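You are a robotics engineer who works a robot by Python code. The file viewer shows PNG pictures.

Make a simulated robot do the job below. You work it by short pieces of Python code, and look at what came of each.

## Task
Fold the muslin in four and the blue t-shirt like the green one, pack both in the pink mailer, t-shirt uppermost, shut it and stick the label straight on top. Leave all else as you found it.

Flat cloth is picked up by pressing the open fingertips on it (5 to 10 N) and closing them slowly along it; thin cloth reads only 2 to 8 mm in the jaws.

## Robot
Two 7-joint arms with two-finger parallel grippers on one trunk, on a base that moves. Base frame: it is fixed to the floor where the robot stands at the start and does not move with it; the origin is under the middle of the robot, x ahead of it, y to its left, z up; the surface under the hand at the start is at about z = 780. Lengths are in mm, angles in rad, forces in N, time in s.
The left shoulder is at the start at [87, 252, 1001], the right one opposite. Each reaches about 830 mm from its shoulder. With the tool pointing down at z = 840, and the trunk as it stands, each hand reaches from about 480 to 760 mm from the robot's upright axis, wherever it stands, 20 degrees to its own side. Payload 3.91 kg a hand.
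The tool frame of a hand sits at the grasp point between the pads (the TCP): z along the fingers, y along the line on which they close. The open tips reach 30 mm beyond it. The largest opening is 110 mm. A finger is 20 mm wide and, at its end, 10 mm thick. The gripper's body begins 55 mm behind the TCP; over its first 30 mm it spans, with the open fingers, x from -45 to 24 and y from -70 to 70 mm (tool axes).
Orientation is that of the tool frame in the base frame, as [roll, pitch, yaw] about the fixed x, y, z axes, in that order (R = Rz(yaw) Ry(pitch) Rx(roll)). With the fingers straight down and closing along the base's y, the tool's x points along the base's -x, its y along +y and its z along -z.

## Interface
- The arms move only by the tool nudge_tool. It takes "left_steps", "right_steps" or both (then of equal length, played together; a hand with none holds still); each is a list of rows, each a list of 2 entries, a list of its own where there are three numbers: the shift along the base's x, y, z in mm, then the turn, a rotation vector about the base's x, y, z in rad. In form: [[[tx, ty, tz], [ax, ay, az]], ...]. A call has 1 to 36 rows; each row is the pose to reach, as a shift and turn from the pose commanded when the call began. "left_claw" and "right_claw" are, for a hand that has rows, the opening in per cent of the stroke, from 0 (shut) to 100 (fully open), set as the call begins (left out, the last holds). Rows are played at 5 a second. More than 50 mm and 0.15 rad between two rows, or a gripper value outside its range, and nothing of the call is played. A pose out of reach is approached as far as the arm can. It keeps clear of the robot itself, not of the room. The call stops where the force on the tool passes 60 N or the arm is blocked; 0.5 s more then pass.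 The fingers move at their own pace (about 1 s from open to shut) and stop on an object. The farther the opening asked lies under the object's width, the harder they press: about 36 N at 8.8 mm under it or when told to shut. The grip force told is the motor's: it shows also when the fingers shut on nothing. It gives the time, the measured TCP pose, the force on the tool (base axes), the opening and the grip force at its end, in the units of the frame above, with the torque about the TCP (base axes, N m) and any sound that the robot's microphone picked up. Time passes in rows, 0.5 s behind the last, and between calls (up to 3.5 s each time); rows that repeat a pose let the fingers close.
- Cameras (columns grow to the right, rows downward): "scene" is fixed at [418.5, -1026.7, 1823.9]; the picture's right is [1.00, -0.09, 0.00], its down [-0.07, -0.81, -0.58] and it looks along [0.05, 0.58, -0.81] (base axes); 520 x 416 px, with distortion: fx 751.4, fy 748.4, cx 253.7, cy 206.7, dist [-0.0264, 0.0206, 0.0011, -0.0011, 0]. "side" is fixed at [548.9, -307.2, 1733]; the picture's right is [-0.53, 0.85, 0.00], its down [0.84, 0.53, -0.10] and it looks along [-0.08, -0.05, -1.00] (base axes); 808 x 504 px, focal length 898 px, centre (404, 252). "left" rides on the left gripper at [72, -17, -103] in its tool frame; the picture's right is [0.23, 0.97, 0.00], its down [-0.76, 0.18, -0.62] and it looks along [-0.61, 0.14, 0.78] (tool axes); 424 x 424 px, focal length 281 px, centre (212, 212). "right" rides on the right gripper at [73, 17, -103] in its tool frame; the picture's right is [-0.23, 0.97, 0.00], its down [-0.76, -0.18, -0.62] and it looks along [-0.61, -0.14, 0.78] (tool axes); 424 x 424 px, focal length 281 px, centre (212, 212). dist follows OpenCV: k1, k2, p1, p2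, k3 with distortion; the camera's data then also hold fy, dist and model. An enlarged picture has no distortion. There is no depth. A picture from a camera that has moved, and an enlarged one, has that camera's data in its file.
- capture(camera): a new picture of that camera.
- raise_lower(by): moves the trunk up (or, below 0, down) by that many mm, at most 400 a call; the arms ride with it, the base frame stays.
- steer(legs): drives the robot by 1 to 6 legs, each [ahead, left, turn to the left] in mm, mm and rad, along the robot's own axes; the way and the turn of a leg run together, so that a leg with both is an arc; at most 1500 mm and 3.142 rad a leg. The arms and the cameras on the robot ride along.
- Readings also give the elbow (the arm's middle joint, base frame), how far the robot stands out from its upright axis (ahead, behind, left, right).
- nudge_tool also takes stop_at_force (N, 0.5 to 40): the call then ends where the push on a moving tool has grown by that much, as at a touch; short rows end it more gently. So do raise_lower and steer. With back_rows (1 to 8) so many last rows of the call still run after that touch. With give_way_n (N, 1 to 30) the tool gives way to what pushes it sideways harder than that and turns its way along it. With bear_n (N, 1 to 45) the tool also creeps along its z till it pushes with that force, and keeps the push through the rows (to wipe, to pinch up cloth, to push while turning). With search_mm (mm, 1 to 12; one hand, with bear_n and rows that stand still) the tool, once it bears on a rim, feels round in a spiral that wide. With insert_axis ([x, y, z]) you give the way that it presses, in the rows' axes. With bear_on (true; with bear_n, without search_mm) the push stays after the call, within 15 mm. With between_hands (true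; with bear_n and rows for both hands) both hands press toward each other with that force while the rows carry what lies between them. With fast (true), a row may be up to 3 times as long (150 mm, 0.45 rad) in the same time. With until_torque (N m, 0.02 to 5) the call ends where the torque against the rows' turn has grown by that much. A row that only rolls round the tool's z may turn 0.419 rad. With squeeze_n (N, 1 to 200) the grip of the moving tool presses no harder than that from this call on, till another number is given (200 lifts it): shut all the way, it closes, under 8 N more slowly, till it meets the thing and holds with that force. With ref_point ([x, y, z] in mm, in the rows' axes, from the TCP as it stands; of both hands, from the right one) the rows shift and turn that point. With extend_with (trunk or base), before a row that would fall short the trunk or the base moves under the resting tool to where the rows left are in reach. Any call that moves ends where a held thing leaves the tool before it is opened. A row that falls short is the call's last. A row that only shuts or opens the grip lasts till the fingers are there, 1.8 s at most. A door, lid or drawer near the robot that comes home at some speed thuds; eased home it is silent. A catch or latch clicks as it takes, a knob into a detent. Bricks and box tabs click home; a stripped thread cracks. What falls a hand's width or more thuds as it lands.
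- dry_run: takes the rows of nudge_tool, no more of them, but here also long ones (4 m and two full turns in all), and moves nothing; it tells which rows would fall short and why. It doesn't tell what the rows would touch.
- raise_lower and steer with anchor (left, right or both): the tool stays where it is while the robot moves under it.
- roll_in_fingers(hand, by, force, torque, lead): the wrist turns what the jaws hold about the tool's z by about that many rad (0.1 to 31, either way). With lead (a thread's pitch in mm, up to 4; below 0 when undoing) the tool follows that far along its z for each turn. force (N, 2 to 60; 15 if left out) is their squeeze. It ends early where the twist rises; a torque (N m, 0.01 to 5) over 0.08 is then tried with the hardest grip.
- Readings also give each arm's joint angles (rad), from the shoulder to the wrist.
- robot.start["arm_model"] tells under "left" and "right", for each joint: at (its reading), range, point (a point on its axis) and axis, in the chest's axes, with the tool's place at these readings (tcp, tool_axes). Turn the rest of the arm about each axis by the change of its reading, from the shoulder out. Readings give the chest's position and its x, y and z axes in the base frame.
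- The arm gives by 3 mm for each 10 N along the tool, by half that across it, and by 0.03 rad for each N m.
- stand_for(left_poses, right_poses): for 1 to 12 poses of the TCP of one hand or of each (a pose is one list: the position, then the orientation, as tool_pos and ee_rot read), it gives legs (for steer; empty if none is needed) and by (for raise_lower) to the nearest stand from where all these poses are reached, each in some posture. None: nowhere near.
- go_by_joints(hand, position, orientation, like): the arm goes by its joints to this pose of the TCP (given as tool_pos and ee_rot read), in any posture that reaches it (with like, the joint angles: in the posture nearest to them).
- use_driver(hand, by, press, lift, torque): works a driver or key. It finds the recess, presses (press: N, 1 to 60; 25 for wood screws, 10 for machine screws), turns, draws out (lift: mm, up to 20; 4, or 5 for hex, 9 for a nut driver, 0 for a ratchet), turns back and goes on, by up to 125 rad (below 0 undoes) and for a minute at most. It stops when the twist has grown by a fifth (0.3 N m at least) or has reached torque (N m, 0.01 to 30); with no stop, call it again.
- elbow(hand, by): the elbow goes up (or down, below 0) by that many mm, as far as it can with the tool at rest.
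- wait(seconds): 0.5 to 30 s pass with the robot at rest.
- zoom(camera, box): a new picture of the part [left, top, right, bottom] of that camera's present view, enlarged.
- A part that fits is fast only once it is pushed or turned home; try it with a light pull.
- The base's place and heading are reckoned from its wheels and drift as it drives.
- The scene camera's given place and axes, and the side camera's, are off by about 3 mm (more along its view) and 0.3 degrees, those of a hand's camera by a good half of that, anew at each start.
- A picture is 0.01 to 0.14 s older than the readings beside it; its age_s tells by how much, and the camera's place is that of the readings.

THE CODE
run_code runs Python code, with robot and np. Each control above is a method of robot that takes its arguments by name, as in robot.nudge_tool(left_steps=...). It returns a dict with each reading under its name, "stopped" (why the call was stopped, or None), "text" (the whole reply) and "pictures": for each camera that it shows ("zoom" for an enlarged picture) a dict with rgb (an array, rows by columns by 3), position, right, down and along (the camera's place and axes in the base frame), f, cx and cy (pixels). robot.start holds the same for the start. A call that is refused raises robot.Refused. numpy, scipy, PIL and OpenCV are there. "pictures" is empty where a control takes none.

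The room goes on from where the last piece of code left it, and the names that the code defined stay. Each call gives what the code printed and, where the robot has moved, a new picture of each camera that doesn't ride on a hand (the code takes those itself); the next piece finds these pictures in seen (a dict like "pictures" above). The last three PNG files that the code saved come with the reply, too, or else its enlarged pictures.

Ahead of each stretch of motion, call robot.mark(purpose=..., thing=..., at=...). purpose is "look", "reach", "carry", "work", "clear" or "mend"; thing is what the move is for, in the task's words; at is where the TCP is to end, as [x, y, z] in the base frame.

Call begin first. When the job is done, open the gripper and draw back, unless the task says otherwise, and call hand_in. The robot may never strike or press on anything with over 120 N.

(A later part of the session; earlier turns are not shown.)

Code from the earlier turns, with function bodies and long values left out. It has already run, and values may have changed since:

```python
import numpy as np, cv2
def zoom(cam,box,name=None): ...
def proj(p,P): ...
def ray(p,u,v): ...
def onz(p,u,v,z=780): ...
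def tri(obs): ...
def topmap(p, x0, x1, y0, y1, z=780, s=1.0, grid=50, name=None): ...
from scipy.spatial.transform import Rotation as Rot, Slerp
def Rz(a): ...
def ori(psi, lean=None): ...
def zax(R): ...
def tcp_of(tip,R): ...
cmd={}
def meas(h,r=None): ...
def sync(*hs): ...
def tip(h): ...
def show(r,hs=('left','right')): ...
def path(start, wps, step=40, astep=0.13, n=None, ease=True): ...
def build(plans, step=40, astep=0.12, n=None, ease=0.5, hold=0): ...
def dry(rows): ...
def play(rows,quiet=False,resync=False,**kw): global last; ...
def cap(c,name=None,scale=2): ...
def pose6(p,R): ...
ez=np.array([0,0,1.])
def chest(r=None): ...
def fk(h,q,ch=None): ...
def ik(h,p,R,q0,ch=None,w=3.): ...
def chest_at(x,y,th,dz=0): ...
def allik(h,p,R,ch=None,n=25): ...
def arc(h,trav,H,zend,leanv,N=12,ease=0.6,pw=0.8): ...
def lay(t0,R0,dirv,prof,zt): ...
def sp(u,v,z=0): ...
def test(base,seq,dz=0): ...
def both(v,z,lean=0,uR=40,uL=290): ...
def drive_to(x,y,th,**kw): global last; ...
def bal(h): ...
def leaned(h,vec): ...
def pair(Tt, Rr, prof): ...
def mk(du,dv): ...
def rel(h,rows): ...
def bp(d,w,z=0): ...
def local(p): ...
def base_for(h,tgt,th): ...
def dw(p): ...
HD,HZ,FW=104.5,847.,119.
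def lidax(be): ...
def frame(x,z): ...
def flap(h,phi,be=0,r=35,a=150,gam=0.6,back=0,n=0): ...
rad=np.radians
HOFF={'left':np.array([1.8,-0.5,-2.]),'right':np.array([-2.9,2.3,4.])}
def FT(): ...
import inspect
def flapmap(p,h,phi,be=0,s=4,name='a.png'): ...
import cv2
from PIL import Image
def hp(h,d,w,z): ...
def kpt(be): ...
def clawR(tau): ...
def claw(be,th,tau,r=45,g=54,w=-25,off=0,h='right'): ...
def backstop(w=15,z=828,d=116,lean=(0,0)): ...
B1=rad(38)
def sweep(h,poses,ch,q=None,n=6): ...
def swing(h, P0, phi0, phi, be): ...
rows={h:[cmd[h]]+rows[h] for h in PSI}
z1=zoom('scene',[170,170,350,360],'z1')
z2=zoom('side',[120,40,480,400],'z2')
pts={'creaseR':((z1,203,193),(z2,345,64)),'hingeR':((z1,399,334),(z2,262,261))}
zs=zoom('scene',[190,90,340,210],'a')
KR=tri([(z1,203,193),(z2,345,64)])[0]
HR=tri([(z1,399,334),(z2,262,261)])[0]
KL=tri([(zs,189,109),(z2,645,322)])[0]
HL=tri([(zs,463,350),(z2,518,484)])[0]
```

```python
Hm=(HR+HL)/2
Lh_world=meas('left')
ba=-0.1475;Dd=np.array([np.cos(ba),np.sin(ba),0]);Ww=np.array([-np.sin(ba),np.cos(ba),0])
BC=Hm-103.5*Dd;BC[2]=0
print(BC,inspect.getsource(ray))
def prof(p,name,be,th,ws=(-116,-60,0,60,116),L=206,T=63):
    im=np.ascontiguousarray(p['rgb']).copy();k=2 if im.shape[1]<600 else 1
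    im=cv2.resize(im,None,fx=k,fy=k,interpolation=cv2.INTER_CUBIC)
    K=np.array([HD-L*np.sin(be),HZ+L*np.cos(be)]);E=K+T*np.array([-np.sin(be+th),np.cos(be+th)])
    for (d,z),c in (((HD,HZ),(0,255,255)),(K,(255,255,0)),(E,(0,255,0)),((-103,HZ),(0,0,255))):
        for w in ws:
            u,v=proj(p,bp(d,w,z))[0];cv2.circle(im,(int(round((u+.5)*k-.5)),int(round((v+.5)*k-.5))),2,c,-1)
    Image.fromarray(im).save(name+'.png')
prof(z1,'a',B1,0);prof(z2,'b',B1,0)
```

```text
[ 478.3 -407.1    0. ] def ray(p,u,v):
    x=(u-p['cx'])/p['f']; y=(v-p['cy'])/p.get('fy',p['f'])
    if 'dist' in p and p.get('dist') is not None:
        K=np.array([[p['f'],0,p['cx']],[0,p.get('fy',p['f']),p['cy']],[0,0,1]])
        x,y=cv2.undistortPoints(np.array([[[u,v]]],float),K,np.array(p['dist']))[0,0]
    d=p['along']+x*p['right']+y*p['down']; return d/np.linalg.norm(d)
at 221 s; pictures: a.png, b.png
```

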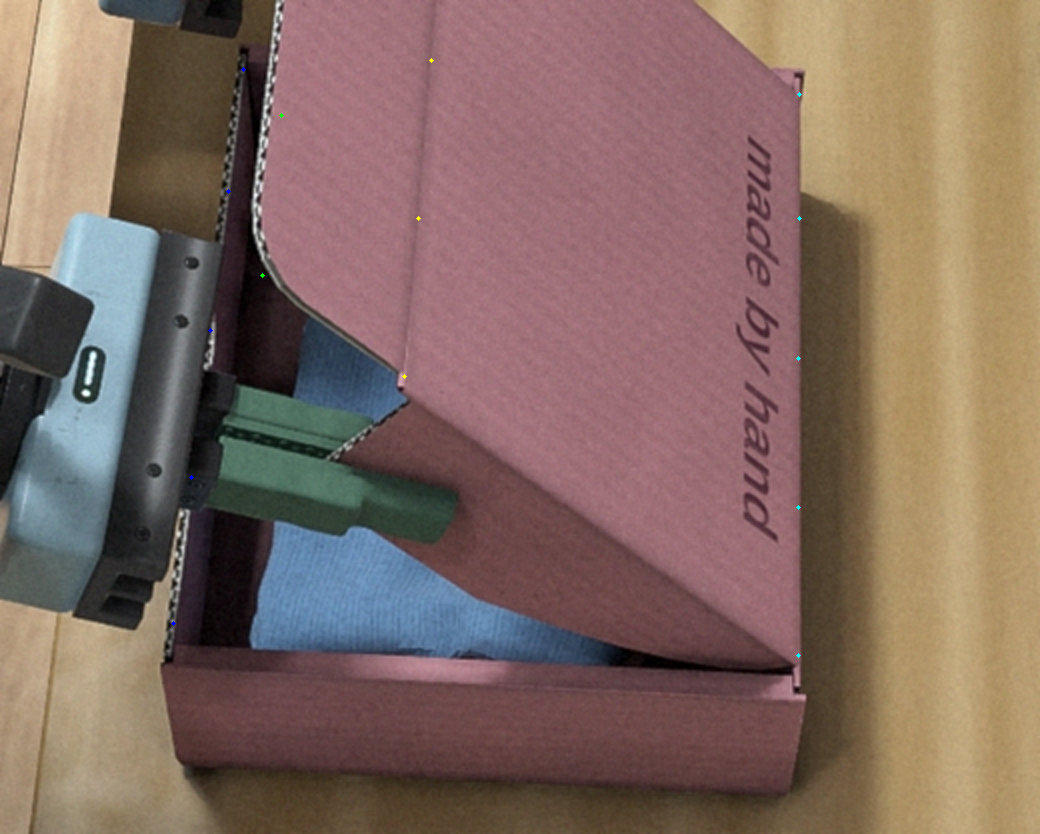

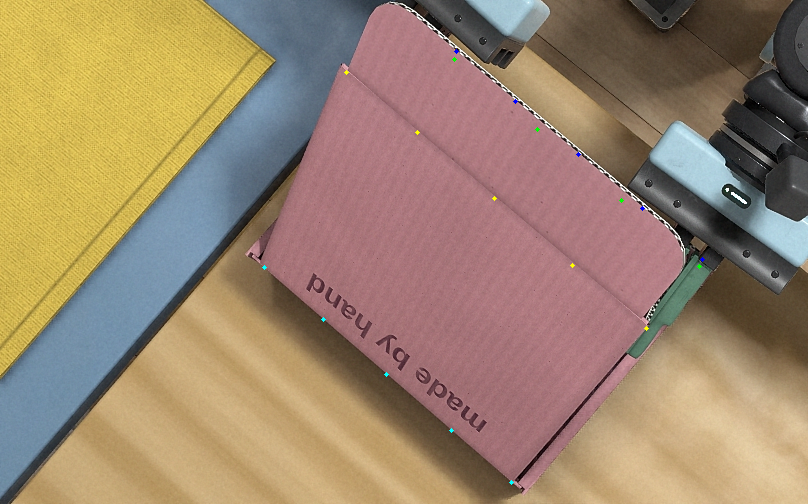

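```python
LL=206.5
p,R=meas('left');M=R.as_matrix();K=kpt(B1)
def boxc(h,q): return dw(q)-np.array(HOFF[h])
for nm,x,zz in (('body top front',24,-55),('finger top, tip',10,30),('finger top, mid',10,0),('finger top root',10,-30)):
    q=boxc('left',p+x*M[:,0]+zz*M[:,2]);v=q[[0,2]]-K
    print(nm,q,'dist %.1f'%np.linalg.norm(v),'theta %.0f'%(np.degrees(np.arctan2(-v[0],v[1]))-38))
# body edge as seen in the side picture
for y in(-60,0,60):
    print(proj(z2,p+24*M[:,0]-55*M[:,2]+y*M[:,1]-(HOFF['left'][0]*Dd+HOFF['left'][1]*Ww+HOFF['left'][2]*ez)))
pR,RR=cmd['right']
def mixR(a,b,s): return Slerp([0,1],Rot.concatenate([a,b]))(s)
pre=claw(B1,0,rad(15),r=46,w=-30,off=14)
def tp(h,d,w,z,R): return (tcp_of(hp(h,d,w,z),R),R)
way=[(pR-25*zax(RR),RR),(pR-55*zax(RR)+np.array([0,0,3]),mixR(RR,pre[1],.05)),tp('right',-105,-110,1022,mixR(RR,pre[1],.4)),tp('right',-88,-75,1088,mixR(RR,pre[1],.8)),tp('right',-55,-42,1094,pre[1])]
rows=build({'right':way},step=35,ease=.7);rows={'right':[cmd['right']]+rows['right']};print(len(rows['right']));dry(rows)
print(boxc('right',pre[0]+30*zax(pre[1])))
```

```text
body top front [-88.9 110.4 996.9] dist 67.5 theta 63
finger top, tip [-12.1 114.7 958.1] dist 52.7 theta -206
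finger top, mid [-40.7 112.7 967.1] dist 46.3 theta 119
finger top root [-69.2 110.8 976.1] dist 57.5 theta 88
[[792.1 297.2]]
[[710.  237.8]]
[[627.8 178.3]]
24
right hand would fall short: row 14, 15, 16, 17, 18, 19, 20, 21, 22, 23, 24 (row 14: the arm would meet the robot's body; short by 19.0 mm and 0.14 rad; the last pose is in reach with the trunk moved by 50.0 mm; with extend_with the robot looks for a place from which the rows are in reach)
[  -5.4  -30.  1068.2]
at 221 s; pictures: scene, side
```

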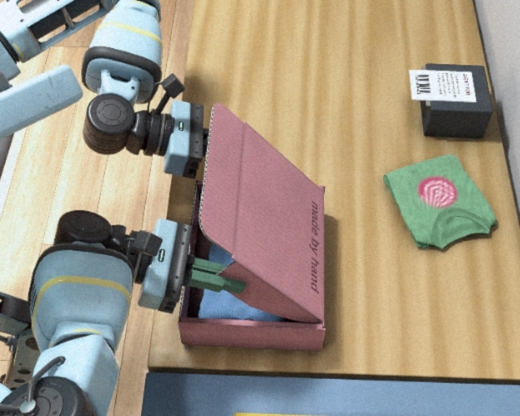

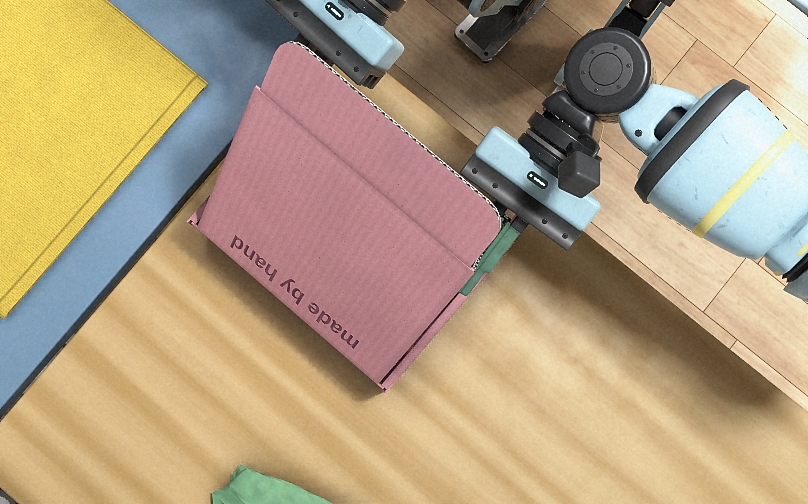

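```python
def clawR(tau,sl=0):
    z=np.sin(tau)*Dd-np.cos(tau)*ez; R=frame(Ww,z); return R*Rot.from_rotvec([0,sl,0])
def claw(be,th,tau,r=45,g=54,w=-25,off=0,sl=0,h='right'):
    ga=be+th;T=np.array([-np.sin(ga),np.cos(ga)]);N=np.array([np.cos(ga),np.sin(ga)]);u=np.array([np.cos(tau),np.sin(tau)])
    C=kpt(be)+r*T+(1.5+off)*N
    C=C+N*max(0,8*(u@N))
    t=C+g/2*u+7*abs(np.sin(sl))*np.array([-np.sin(tau),np.cos(tau)]);R=clawR(tau,sl)
    return (tcp_of(hp(h,t[0],w,t[1]),R),R)
print(zax(clawR(rad(15),.3))@Ww)
def mk(sl,w,tau,z2=1022,d2=-105):
    pre=claw(B1,0,tau,r=46,w=w,off=14,sl=sl)
    way=[(pR-25*zax(RR),RR),(pR-55*zax(RR)+np.array([0,0,3]),mixR(RR,pre[1],.05)),tp('right',d2,-115,z2,mixR(RR,pre[1],.4)),tp('right',-86,-95,1086,mixR(RR,pre[1],.8)),tp('right',-55,w-20,1092,pre[1])]
    return way,pre
for sl,w,tau in[(.25,-35,15),(.4,-35,15),(.55,-35,15),(.4,-50,15),(.4,-35,5)]:
    way,pre=mk(sl,w,rad(tau))
    way2=way+[pre]+[claw(B1,rad(t),rad(tau+t/8),r=46,w=w,sl=sl) for t in(0,20,40,60,75)]
    rows=build({'right':way2},step=45,astep=.14,ease=0);print(sl,w,tau,len(rows['right']),end=' ');dry(rows)
```

```text
0.29552020666133955
0.25 -35 15 17 right hand would fall short: row 10, 11, 12, 13, 14, 15 (row 10: the arm would meet the robot's body; short by 3.0 mm and 0.017 rad; another posture of the arm reaches the last pose; with extend_with the robot looks for a place from which the rows are in reach)
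0.4 -35 15 17 every row is in reach
0.55 -35 15 17 right hand would fall short: row 3, 4, 5 (row 3: joint 4 at its end (1 is at the shoulder); short by 4.0 mm and 0.017 rad; another posture of the arm reaches the last pose; with extend_with the robot looks for a place from which the rows are in reach)
0.4 -50 15 17 every row is in reach
0.4 -35 5 18 every row is in reach
at 221 s; pictures: scene, side
```

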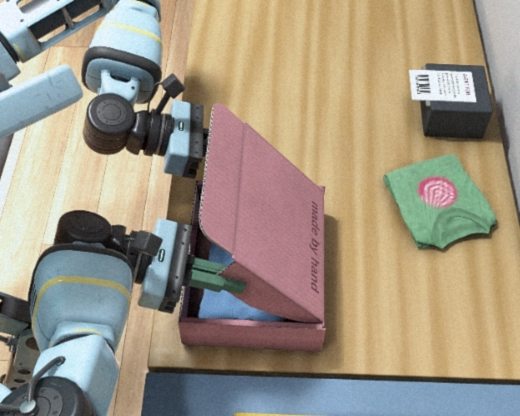

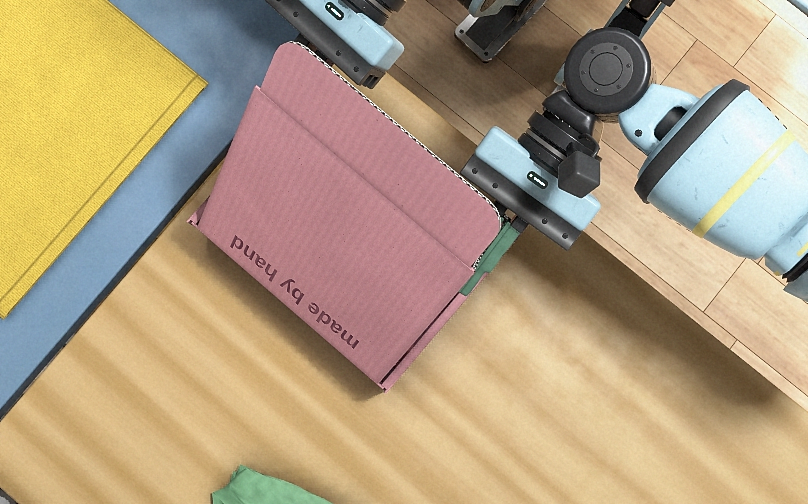

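```python
way,pre=mk(.4,-35,rad(15))
robot.mark(purpose='clear',thing='pink mailer side flap',at=[float(x) for x in way[1][0]])
play({'right':[(pR-2*zax(RR),RR),(pR-8*zax(RR),RR)]},right_claw=22);FT()
za=zoom('scene',[200,240,335,354],'z3');pr=cap('right','r')
```

```text
t 222.6 stopped: None
  right tcp [ 411.4 -514.2  961.5] tip [ 439.5 -519.3  952.3] F [-1.   0.  -0.7] gap 24.3 grip 0.2 elbow [245.9, -772.8, 1120.9] q [2.6, 0.37, -1.87, 2.3, -2.54, 1.75, 2.07]
   right joints allow a turn about the tool's z of: [1.396, -5.411]
left F(d,w,z) [-1.2  0.9  5. ] T [-0.16, -0.17, -0.23] gap 2.4
right F(d,w,z) [-1.  -0.1 -0.7] T [-0.05, -0.14, -0.05] gap 24.3
at 223 s; pictures: scene, side, z3.png, r.png
```

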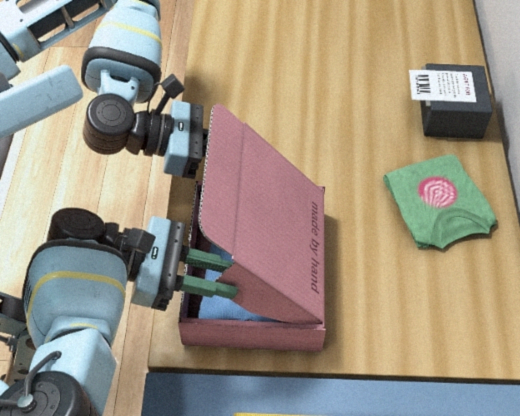

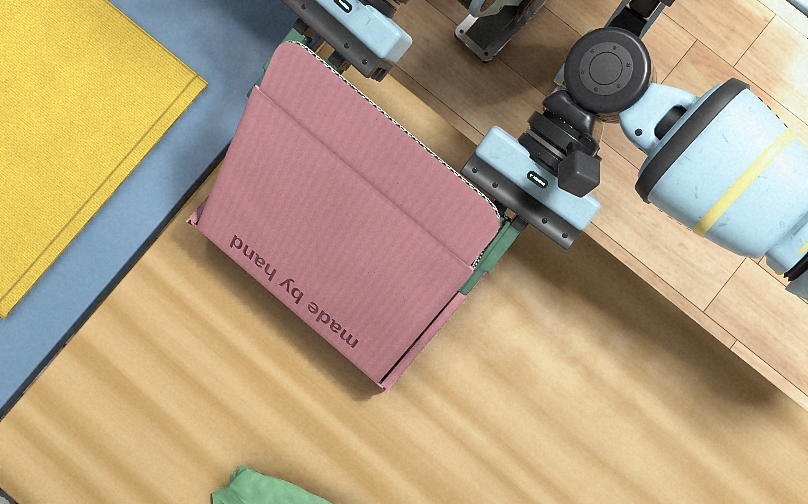

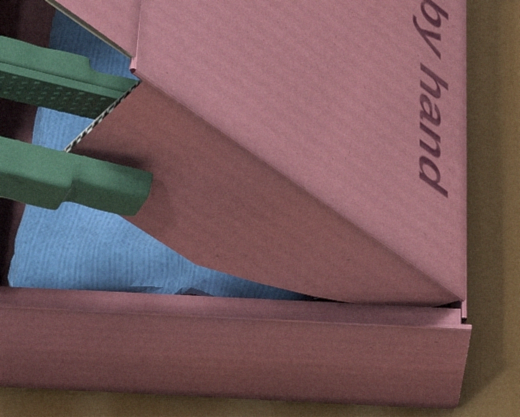

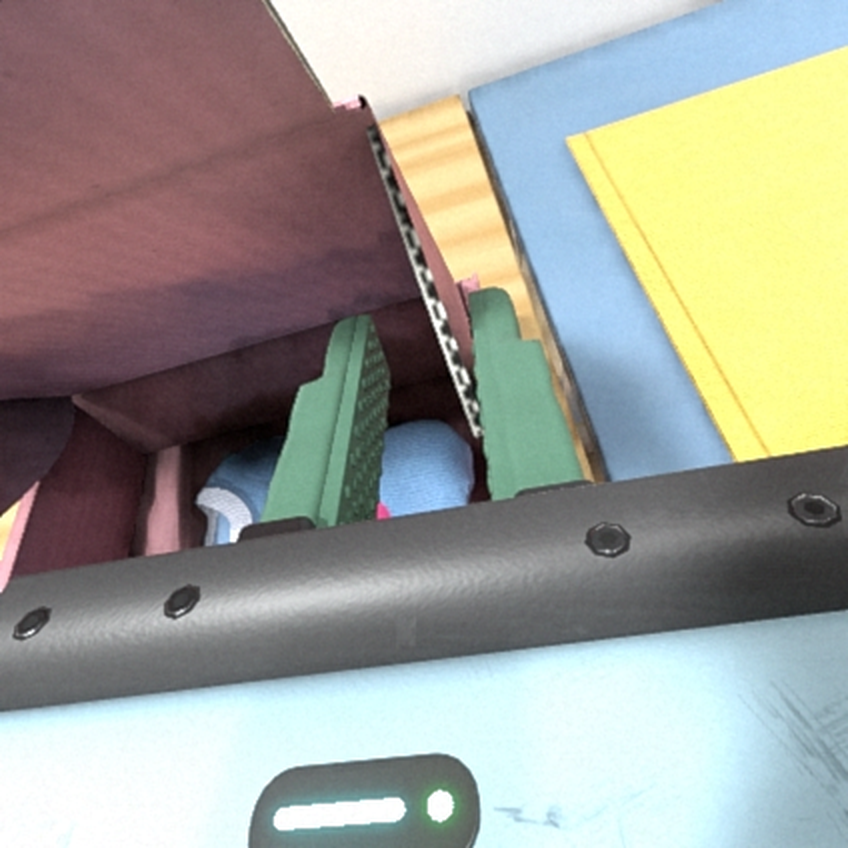

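```python
robot.mark(purpose='reach',thing='pink mailer tuck flap',at=[float(x) for x in pre[0]])
rows=build({'right':way},step=40,astep=.13,ease=.5);print(len(rows['right']))
r=dry(rows)
if 'every row' in r['text']:
    play(rows);FT()
    z1=zoom('scene',[150,130,350,360],'z1'); pr=cap('right','r')
```

```text
19
every row is in reach
t 226.9 stopped: None
  right tcp [ 403.3 -461.5 1122.8] tip [ 412.1 -451.  1096.1] F [-0.4 -0.2  0.1] gap 24.3 grip 0.1 elbow [235.0, -774.0, 1144.0] q [2.62, 0.38, -1.24, 1.57, -1.29, 1.58, -0.28]
   right joints allow a turn about the tool's z of: [3.316, -2.618]
left F(d,w,z) [-0.9  1.   4.3] T [-0.16, -0.17, -0.21] gap 2.4
right F(d,w,z) [-0.4 -0.3  0.1] T [0.02, -0.05, -0.03] gap 24.3
at 227 s; pictures: scene, side, z1.png, r.png
```

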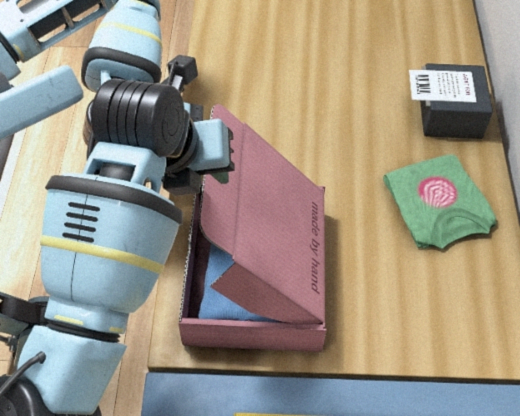

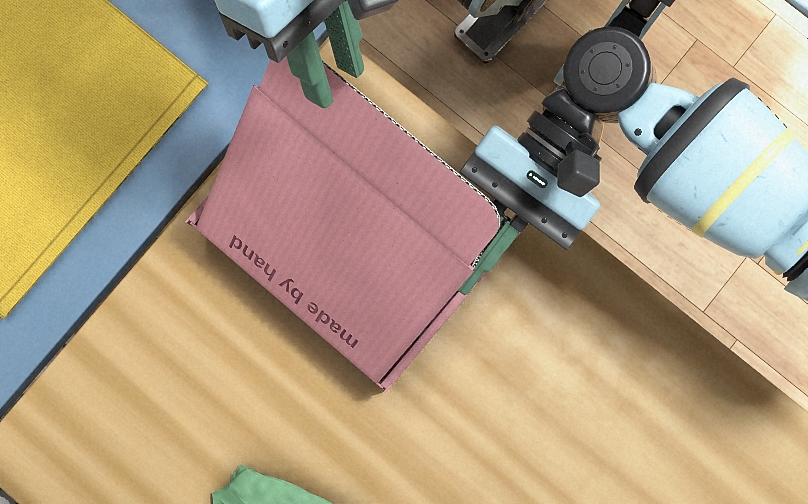

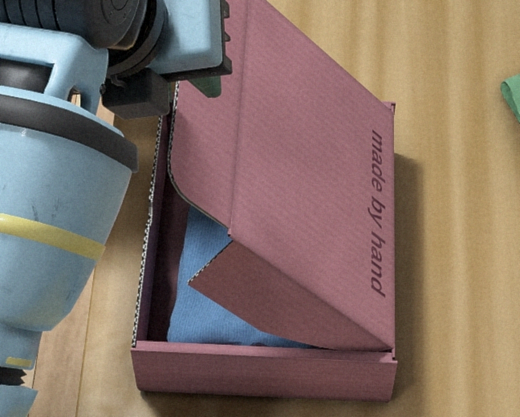

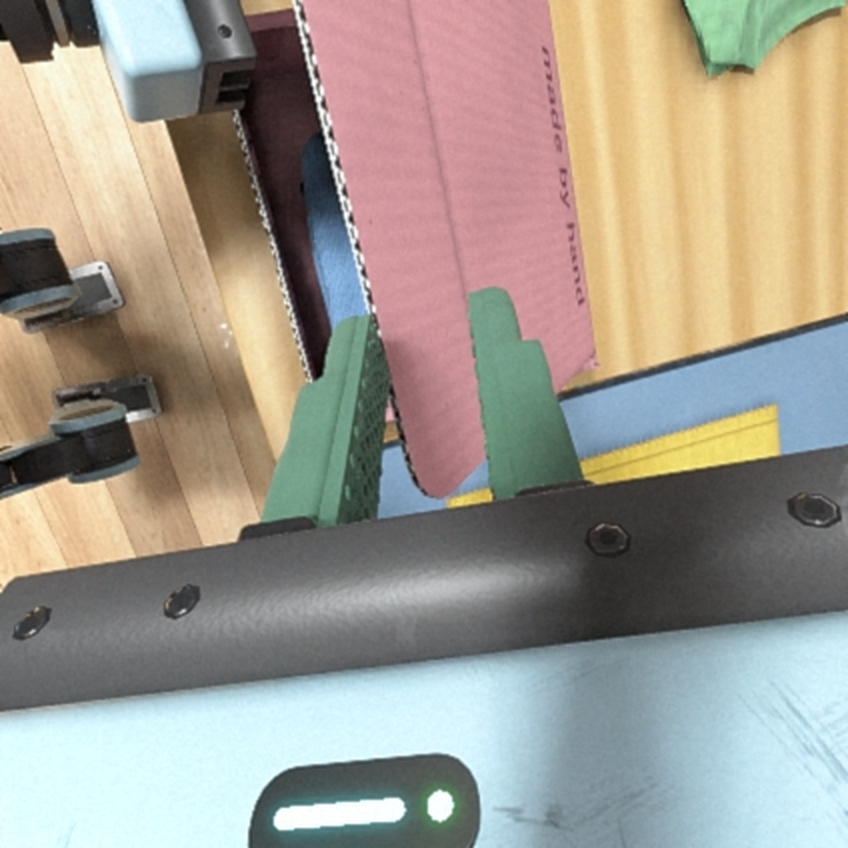

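```python
def profh(p,h,name,be,th,ws=(-116,-60,-30,0,30,60,116),T=65):
    im=cv2.resize(np.ascontiguousarray(p['rgb']),None,fx=2,fy=2,interpolation=cv2.INTER_CUBIC);k=2
    K=kpt(be);E=K+T*np.array([-np.sin(be+th),np.cos(be+th)])
    for (d,z),c in (((HD,HZ),(0,255,255)),(K,(255,255,0)),(E,(0,255,0)),((-104,HZ),(0,0,255))):
        for w in ws:
            u,v=proj(p,hp(h,d,w,z))[0];cv2.circle(im,(int(round((u+.5)*k-.5)),int(round((v+.5)*k-.5))),3,c,-1)
    Image.fromarray(im).save(name+'.png')
profh(pr,'right','a',B1,rad(2))
z2=zoom('side',[230,20,400,126],'z2');p,R=meas('right');M=R.as_matrix()
o=HOFF['right'][0]*Dd+HOFF['right'][1]*Ww+HOFF['right'][2]*ez
im=np.ascontiguousarray(z2['rgb']).copy()
for x in(-10,10):
    for y in(-22.15,-12.15,12.15,22.15):
        u,v=proj(z2,p-o+30*M[:,2]+x*M[:,0]+y*M[:,1])[0];cv2.circle(im,(int(u),int(v)),3,(255,255,0),-1)
Image.fromarray(im).save('b.png')
```

```text
at 227 s; pictures: a.png, z2.png, b.png
```

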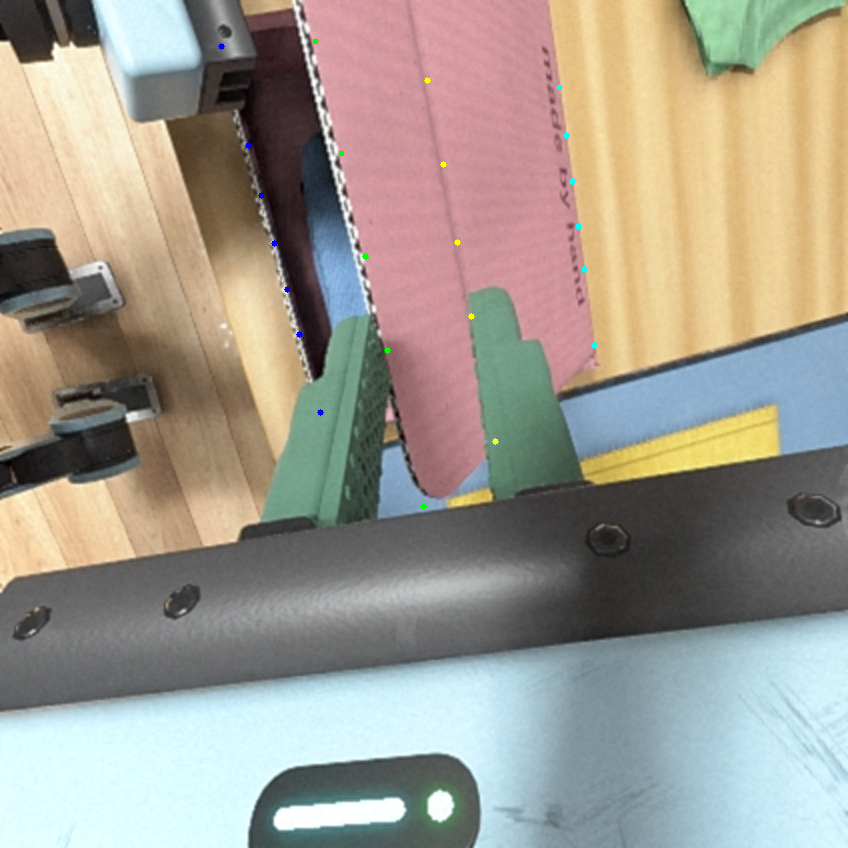

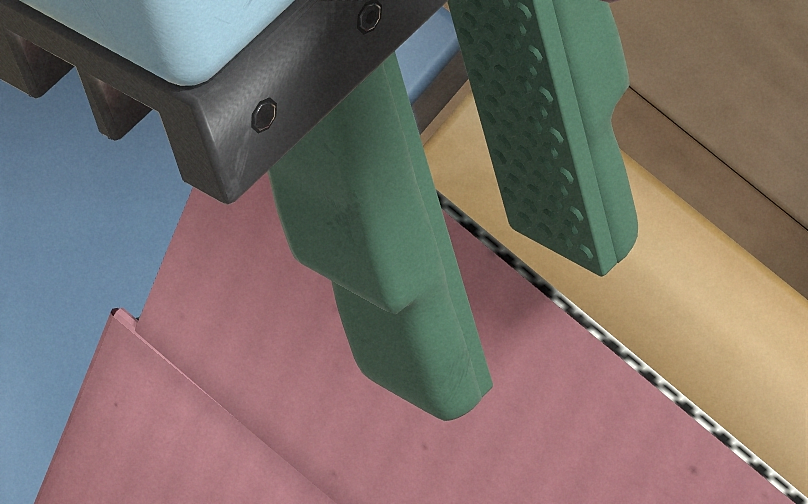

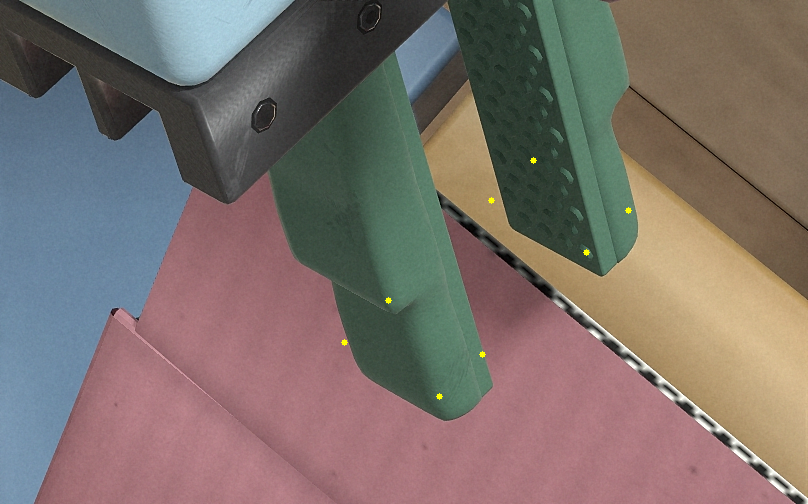

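```python
SL=.4;WP=-37
pre=claw(B1,0,rad(15),r=46,w=WP,off=9,sl=SL)
arc=[claw(B1,rad(t),rad(15+t/8),r=46,w=WP,sl=SL) for t in(3,12,24,36,48,60,72)]
rows1=build({'right':[tp('right',-24,-45,1090,pre[1]),pre]},step=18,ease=.6)
robot.mark(purpose='reach',thing='pink mailer tuck flap',at=[float(x) for x in pre[0]])
play(rows1,right_claw=49,squeeze_n=20)
rows=build({'right':arc},n=14,ease=.3)
robot.mark(purpose='work',thing='pink mailer tuck flap',at=[float(x) for x in arc[-1][0]])
play(rows,stop_at_force=14);FT()
z1=zoom('scene',[150,170,350,360],'z1'); pr=cap('right','r');profh(pr,'right','r',B1,rad(72));pl=cap('left','l')
```

```text
t 228.0 stopped: None
  right tcp [ 449.6 -449.8 1097.5] tip [ 458.4 -439.3 1070.8] F [-0.2  0.1  0.1] gap 54.4 grip 0.0 elbow [249.0, -754.1, 1131.9] q [2.58, 0.31, -1.3, 1.44, -1.34, 1.53, -0.38]
   right joints allow a turn about the tool's z of: [3.491, -2.618]
t 231.9 stopped: stopped in row 14 (right hand): the force on the tool changed by as much as was asked; the commanded pose now lies on the row's line, as far along as the tool got
  right tcp [ 412.2 -444.4 1051. ] tip [ 424.7 -434.2 1025.7] F [-0.1 -0.3  5.1] gap 54.1 grip 0.0 elbow [242.0, -786.9, 1114.1] q [2.53, 0.42, -1.33, 1.79, -1.51, 1.4, -0.18]
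   right joints allow a turn about the tool's z of: [3.142, -2.793] | stopped in row 14 (right hand): the force on the tool changed by as much as was asked; the commanded pose now lies on the row's line, as far along as the tool got
left F(d,w,z) [-0.8  0.3  0.8] T [-0.08, -0.16, -0.21] gap 2.4
right F(d,w,z) [-0.1 -0.3  5.1] T [0.04, 0.07, -0.02] gap 54.1
at 232 s; pictures: scene, side, z1.png, r.png, l.png
```

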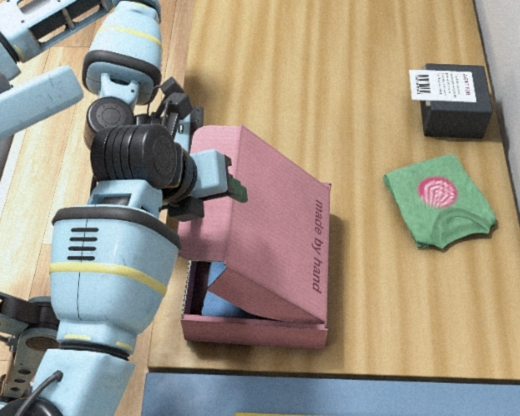

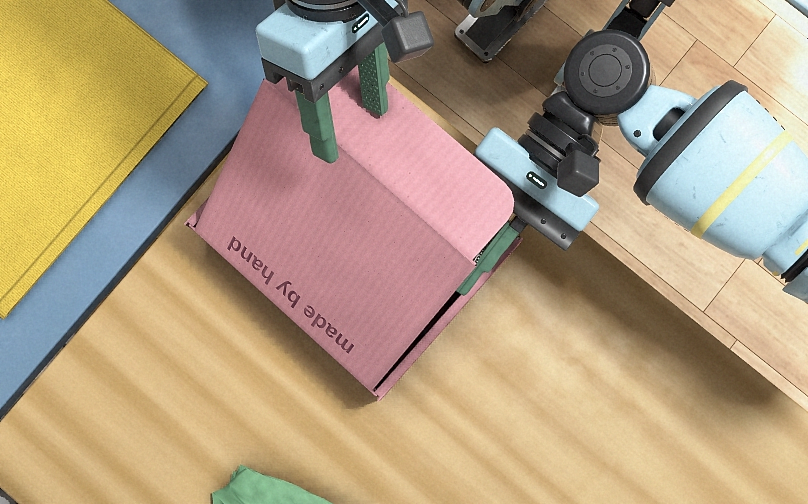

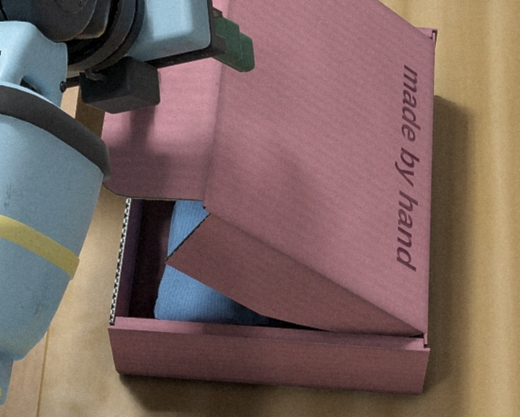

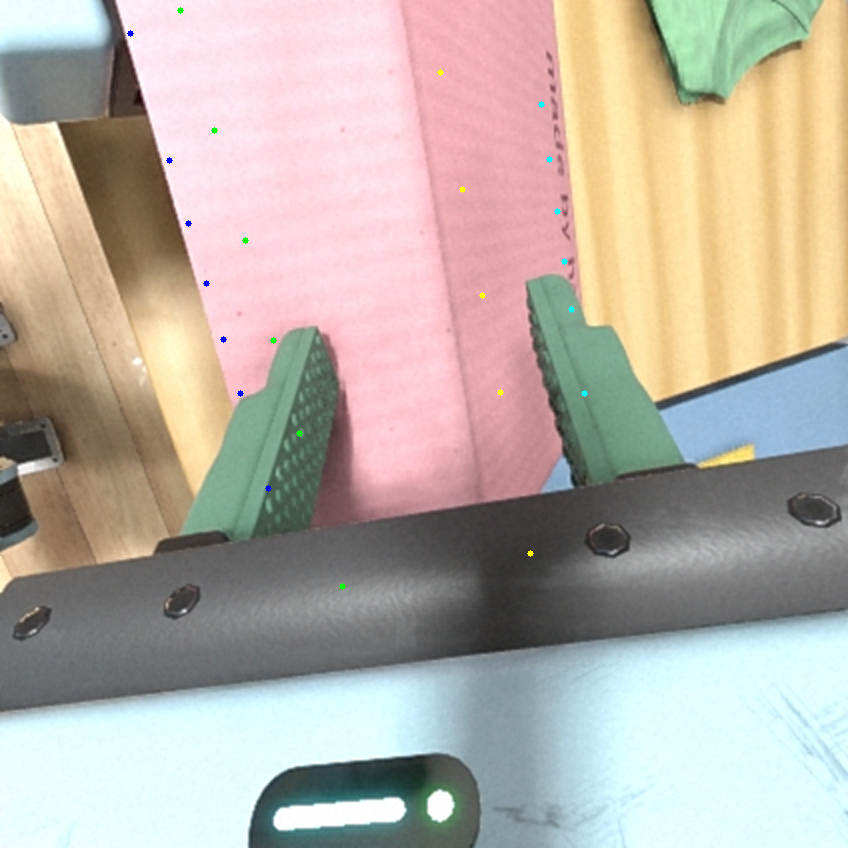

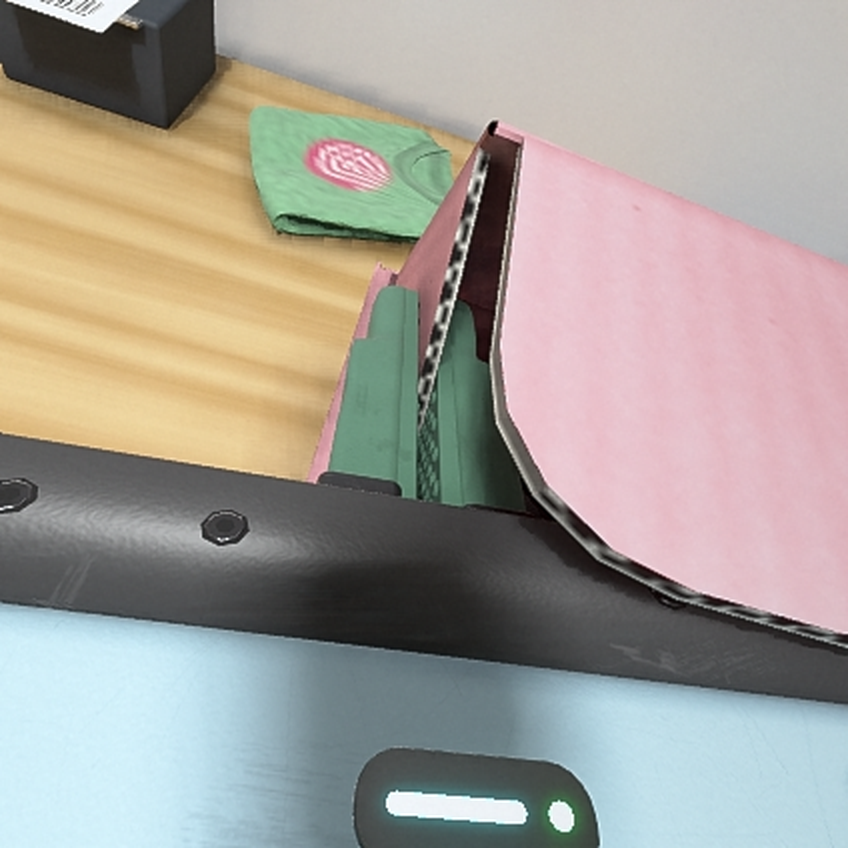

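```python
z2=zoom('side',[170,40,540,420],'z2'); z3=zoom('scene',[170,100,350,244],'z3'); z1=zoom('scene',[165,215,345,359],'z1')
```

```text
at 232 s; pictures: z2.png, z3.png, z1.png
```

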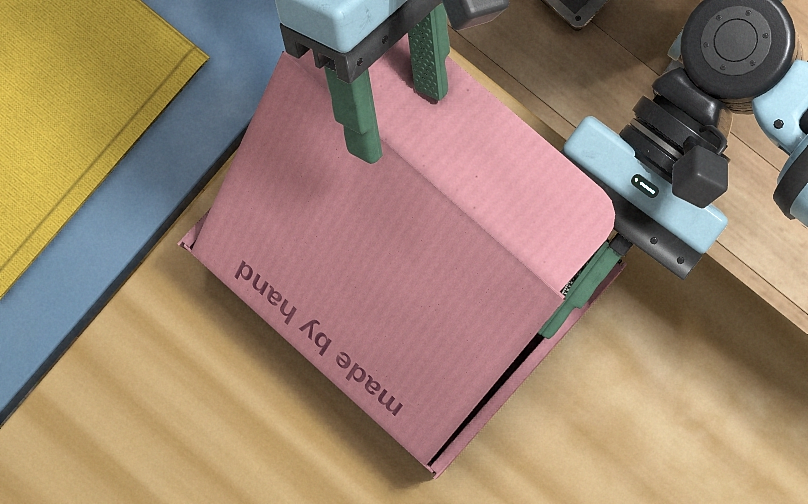

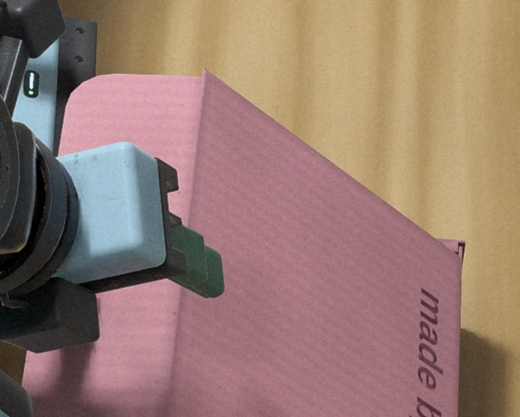

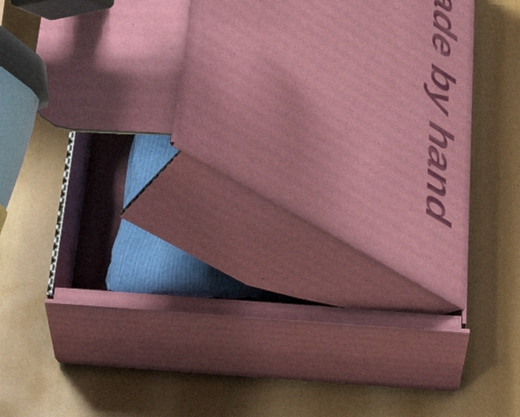

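```python
KRt=tri([(z1,173,143),(z2,283,51)]);HRt=tri([(z1,463,310),(z2,192,250)])
KLt=tri([(z3,206,69),(z2,563,298)]);HLt=tri([(z3,461,258),(z2,430,465)])
cR=tri([(z1,469,328),(z2,178,244)]);cL=tri([(z3,465,240),(z2,435,478)])
for n,p in zip('KR KL HR HL cR cL'.split(),(KRt,KLt,HRt,HLt,cR,cL)): print(n,dw(p[0]),np.round(p[1],1))
KR,KL,HR,HL=KRt[0],KLt[0],HRt[0],HLt[0]
for a,b in((KR,KL),(HR,HL),(cR[0],cL[0])): v=b-a;print('yaw',np.arctan2(-v[0],v[1]),np.linalg.norm(v),'roll',v[2])
print('front right corner',dw(onz(z1,46,300,847)),'bottom',dw(onz(z1,59,361,781)),dw(onz(z1,460,388,781)))
v=dw((KR+KL)/2)-dw((HR+HL)/2);print('beta',np.degrees(np.arctan2(-v[0],v[2])),np.linalg.norm(v))
```

```text
KR [ -33.9 -123.2  998.2] [0.8 0.8]
KL [ -28.4  112.3 1006.7] [1.1 1.1]
HR [ 106.4 -121.2  847.6] [0.8 0.8]
HL [111.9 118.4 850.6] [2.1 2.1]
cR [ 109.6 -131.7  849.1] [0.6 0.6]
cL [115.  127.2 855.8] [0.8 0.8]
yaw -0.17085337580392687 235.6704954373173 roll 8.473529868535024
yaw -0.17017504011503012 239.5997704330741 roll 3.0354777823893073
yaw -0.16848391132236684 259.0933663418621 roll 6.684214380740059
front right corner [-101.3 -127.1  847. ] bottom [ -99.5 -128.7  781. ] [ 110.9 -132.3  781. ]
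beta 42.45370977966329 207.92419803850808
at 232 s; pictures: none, as the robot has not moved
```

```python
Hm=(HR+HL)/2
ba=-0.169;Dd=np.array([np.cos(ba),np.sin(ba),0]);Ww=np.array([-np.sin(ba),np.cos(ba),0])
BC=Hm-103.5*Dd+1*Ww;BC[2]=0;print(BC)
B2=rad(42.5);B3=rad(58)
pR,RR=cmd['right'];print('R tip',boxc('right',pR+30*zax(RR)),'model',[boxc('right',(lambda P:P[0]+30*zax(P[1]))(claw(B2,rad(t),rad(21),r=r,w=WP,sl=SL))) for t,r in((48,36),(52,36),(52,42))],np.degrees(np.arctan2(zax(RR)@Dd,-zax(RR)[2])))
pL,RL=cmd['left'];M=RL.as_matrix();E=pL-55*M[:,2]+24*M[:,0]
def exitp(back,tilt,left=0,down=0):
    dR=Rot.from_rotvec(M[:,1]*rad(tilt))
    if (dR*RL).apply([0,0,1])[2]>M[2,2]: dR=dR.inv()
    return (E+dR.apply(pL-E)-back*M[:,2]+left*Ww-down*ez,dR*RL)
def LR(lean): return ori(np.pi+ba,-rad(lean)*Dd[:2])
wayL=[exitp(10,1,0,3),exitp(22,14,0,4),exitp(28,31,5,4),exitp(20,42,60,0),tp('left',20,200,888,LR(18)),tp('left',130,150,880,LR(12))]
Lu,Ln=lidax(rad(45))
for P in wayL:
    t=P[0]+30*zax(P[1]);q=t-hp('left',HD,119,HZ);x=P[1].apply([1,0,0]);print(boxc('left',t),'a %.0f r %.0f, top corner r %.0f'%(q@Lu,q@Ln,(q+10*x)@Ln))
bs=tp('left',120.5,0,826,LR(12))
wayL2=[tp('left',136,60,862,LR(12)),tp('left',131,4,830,LR(12)),bs]
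d=kpt(B3)-kpt(B2)
wayR=[(pR+a*Dd+b*ez,RR) for a,b in [(-5,0),(-8,-1),(-9,-2),(-10,-3),(-23,-22),(d[0],d[1]+1)]];print(d)
rows=build({'left':wayL,'right':wayR},step=40,astep=.13,ease=.5);print(len(rows['left']))
ex=build({'left':wayL+wayL2},step=45,astep=.14,ease=0)
dry(rows);dry(ex)
q=sweep('left',wayL+wayL2,None);print(fk('left',q)[2][[0,3,5]], [dw(x) for x in fk('left',q)[2][[3,5]]])
```

```text
[ 484.2 -406.1    0. ]
R tip [ -51.1  -40.  1021.7] model [array([ -46.8,  -37. , 1015.5]), array([ -47. ,  -37. , 1012.4]), array([ -52.9,  -37. , 1011.9])] 22.65386036674455
[-33.2 110.4 944.1] a 166 r 29, top corner r 20
[-57.5 107.1 931.7] a 174 r 55, top corner r 45
[-84.7 108.4 919. ] a 185 r 83, top corner r 73
[-92.9 162.1 914.8] a 187 r 92, top corner r 82
[ 20. 200. 888.] a 89 r 31, top corner r 22
[130. 150. 880.] a 5 r -41, top corner r -50
[-35.6 -42.8]
17
every row is in reach
every row is in reach
left 0 err 0.0 [ 2.5  0.7 -1.8  2.5 -2.7  1.7  1.9] margin 0.06 elbow [ 309.   24. 1068.]
left 1 err 0.0 [ 2.5  0.8 -1.8  2.5 -2.4  1.6  1.8] margin 0.06 elbow [ 301.   29. 1087.]
left 2 err 0.0 [ 2.6  0.8 -1.7  2.4 -2.   1.5  1.7] margin 0.12 elbow [ 292.   40. 1094.]
left 3 err 0.0 [ 2.6  1.  -1.6  2.3 -1.8  1.5  1.4] margin 0.19 elbow [ 256.   88. 1080.]
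left 4 err 0.0 [ 2.5  0.8 -1.7  1.7 -1.6  1.4  0.9] margin 0.50 elbow [ 294.   49. 1067.]
left 5 err 0.0 [ 2.4  0.4 -1.7  1.  -1.5  1.5  0.6] margin 0.53 elbow [ 351.  -86. 1062.]
left 6 err 0.0 [ 2.4  0.2 -1.7  0.9 -1.5  1.5  0.7] margin 0.55 elbow [ 357. -156. 1053.]
left 7 err 0.0 [ 2.3  0.1 -1.7  0.8 -1.5  1.4  0.7] margin 0.45 elbow [ 354. -197. 1040.]
left 8 err 0.0 [ 2.3  0.1 -1.7  0.9 -1.5  1.4  0.8] margin 0.48 elbow [ 356. -188. 1041.]
[[  18.  -211.6 1002.1]
 [ 355.8 -187.6 1040.6]
 [ 559.6 -419.4 1039.2]] [array([-163.3,  193.8, 1040.6]), array([  76.6,   -0.4, 1039.2])]
at 232 s; pictures: scene, side
```

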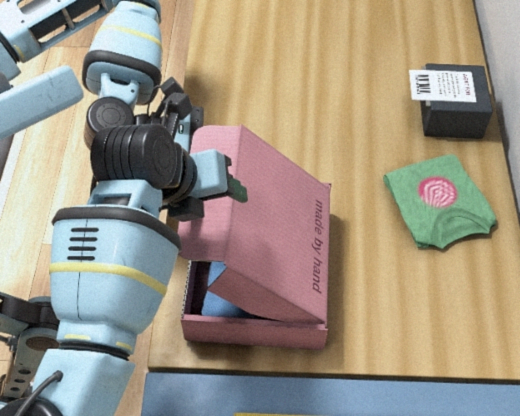

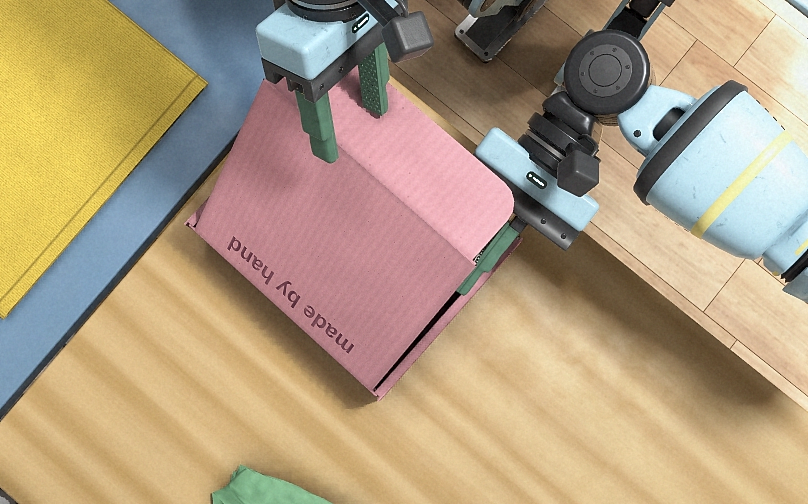

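```python
def onw(p,u,v,w):
    o=np.array(p['position']);dv=ray(p,u,v);t=(bp(0,w,0)-o)@Ww/(dv@Ww);return dw(o+t*dv)
for p,w,pts in((z3,112,[(203,77),(103,75)]),(z1,-116,[(172,133),(76,130)])):
    a,b=[onw(p,u,v,w) for u,v in pts];v=b-a;print(a,b,'gamma',np.degrees(np.arctan2(-v[0],v[2])))
t=tri([(z3,103,75),(z2,611,232)]);print(dw(t[0]),t[1])
zz=zoom('side',[290,40,420,180],'z')
p,R=meas('right');M=R.as_matrix()
for x in(-10,10):
  for y in(27,37,-27): print(x,y,boxc('right',p+30*M[:,2]+x*M[:,0]+y*M[:,1]))
print(dw(KR),dw(KL))
```

```text
[-37.3 112.  997.8] [-88.6 112.  994.8] gamma 93.28016960488844
[ -37.8 -116.   990.4] [ -81.5 -116.   987.4] gamma 93.86805837310163
[ -87.9  104.7 1003.2] [0.5864219070710784, 0.5864219070711869]
-10 27 [ -24.5  -48.7 1028.6]
-10 37 [ -15.3  -48.6 1032.5]
-10 -27 [ -74.2  -49.6 1007.4]
10 27 [ -28.   -30.5 1035.9]
10 37 [ -18.8  -30.3 1039.8]
10 -27 [ -77.6  -31.3 1014.8]
[ -36.9 -125.8  998.2] [ -36.5  109.7 1006.7]
at 232 s; pictures: z.png
```

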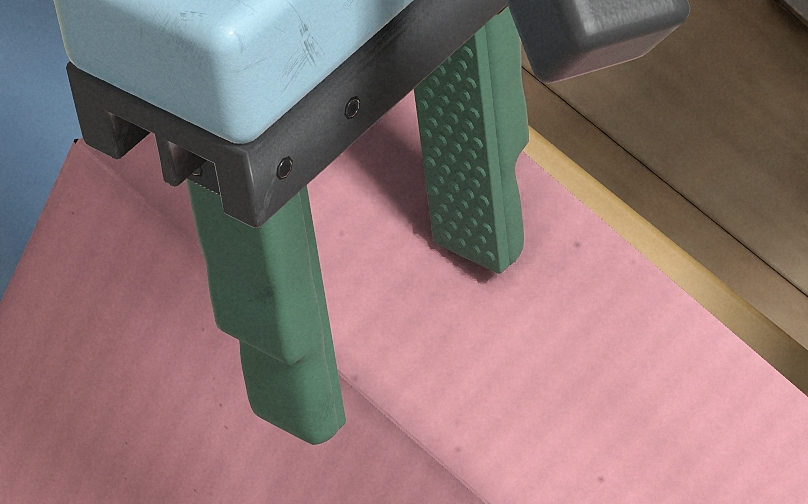

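```python
HOFF['right']=(-2.9,-1.5,8)
wayL=[exitp(10,1,0,3),exitp(22,14,0,4),exitp(29,31,6,4),exitp(22,42,88,0),tp('left',20,212,888,LR(18)),tp('left',130,150,880,LR(12))]
rows=build({'left':wayL,'right':wayR},step=36,astep=.12,ease=.5)
rows={h:[cmd[h]]+w for h,w in rows.items()};print(len(rows['left']))
r=dry(rows)
if 'every row' in r['text']:
    robot.mark(purpose='reach',thing='pink mailer back wall',at=[float(x) for x in bs[0]])
    play(rows,left_claw=22);FT()
    z2=zoom('side',[170,40,540,420],'z2'); z1=zoom('scene',[165,215,345,359],'z1'); pr=cap('right','r');profh(pr,'right','r',B3,rad(36))
```

```text
26
every row is in reach
t 237.8 stopped: None
  left tcp [ 632.4 -280.8  906.4] tip [ 638.9 -282.3  877.1] F [0.1 0.5 0.2] gap 24.3 grip 0.0 elbow [347.0, -83.1, 1077.1] q [2.45, 0.39, -1.79, 1.04, -1.42, 1.4, 0.58]
  right tcp [ 378.  -438.5 1007.3] tip [ 390.7 -428.6  982. ] F [ 0.3 -0.6  0.7] gap 54.2 grip 0.1 elbow [241.9, -797.1, 1098.9] q [2.49, 0.45, -1.36, 1.99, -1.59, 1.37, -0.03]
   left joints allow a turn about the tool's z of: [3.491, -2.443] | right joints allow a turn about the tool's z of: [2.967, -2.967]
left F(d,w,z) [0.  0.5 0.2] T [-0.06, 0.02, -0.03] gap 24.3
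right F(d,w,z) [ 0.4 -0.5  0.7] T [-0.03, -0.02, -0.02] gap 54.2
at 238 s; pictures: scene, side, z2.png, z1.png, r.png
```

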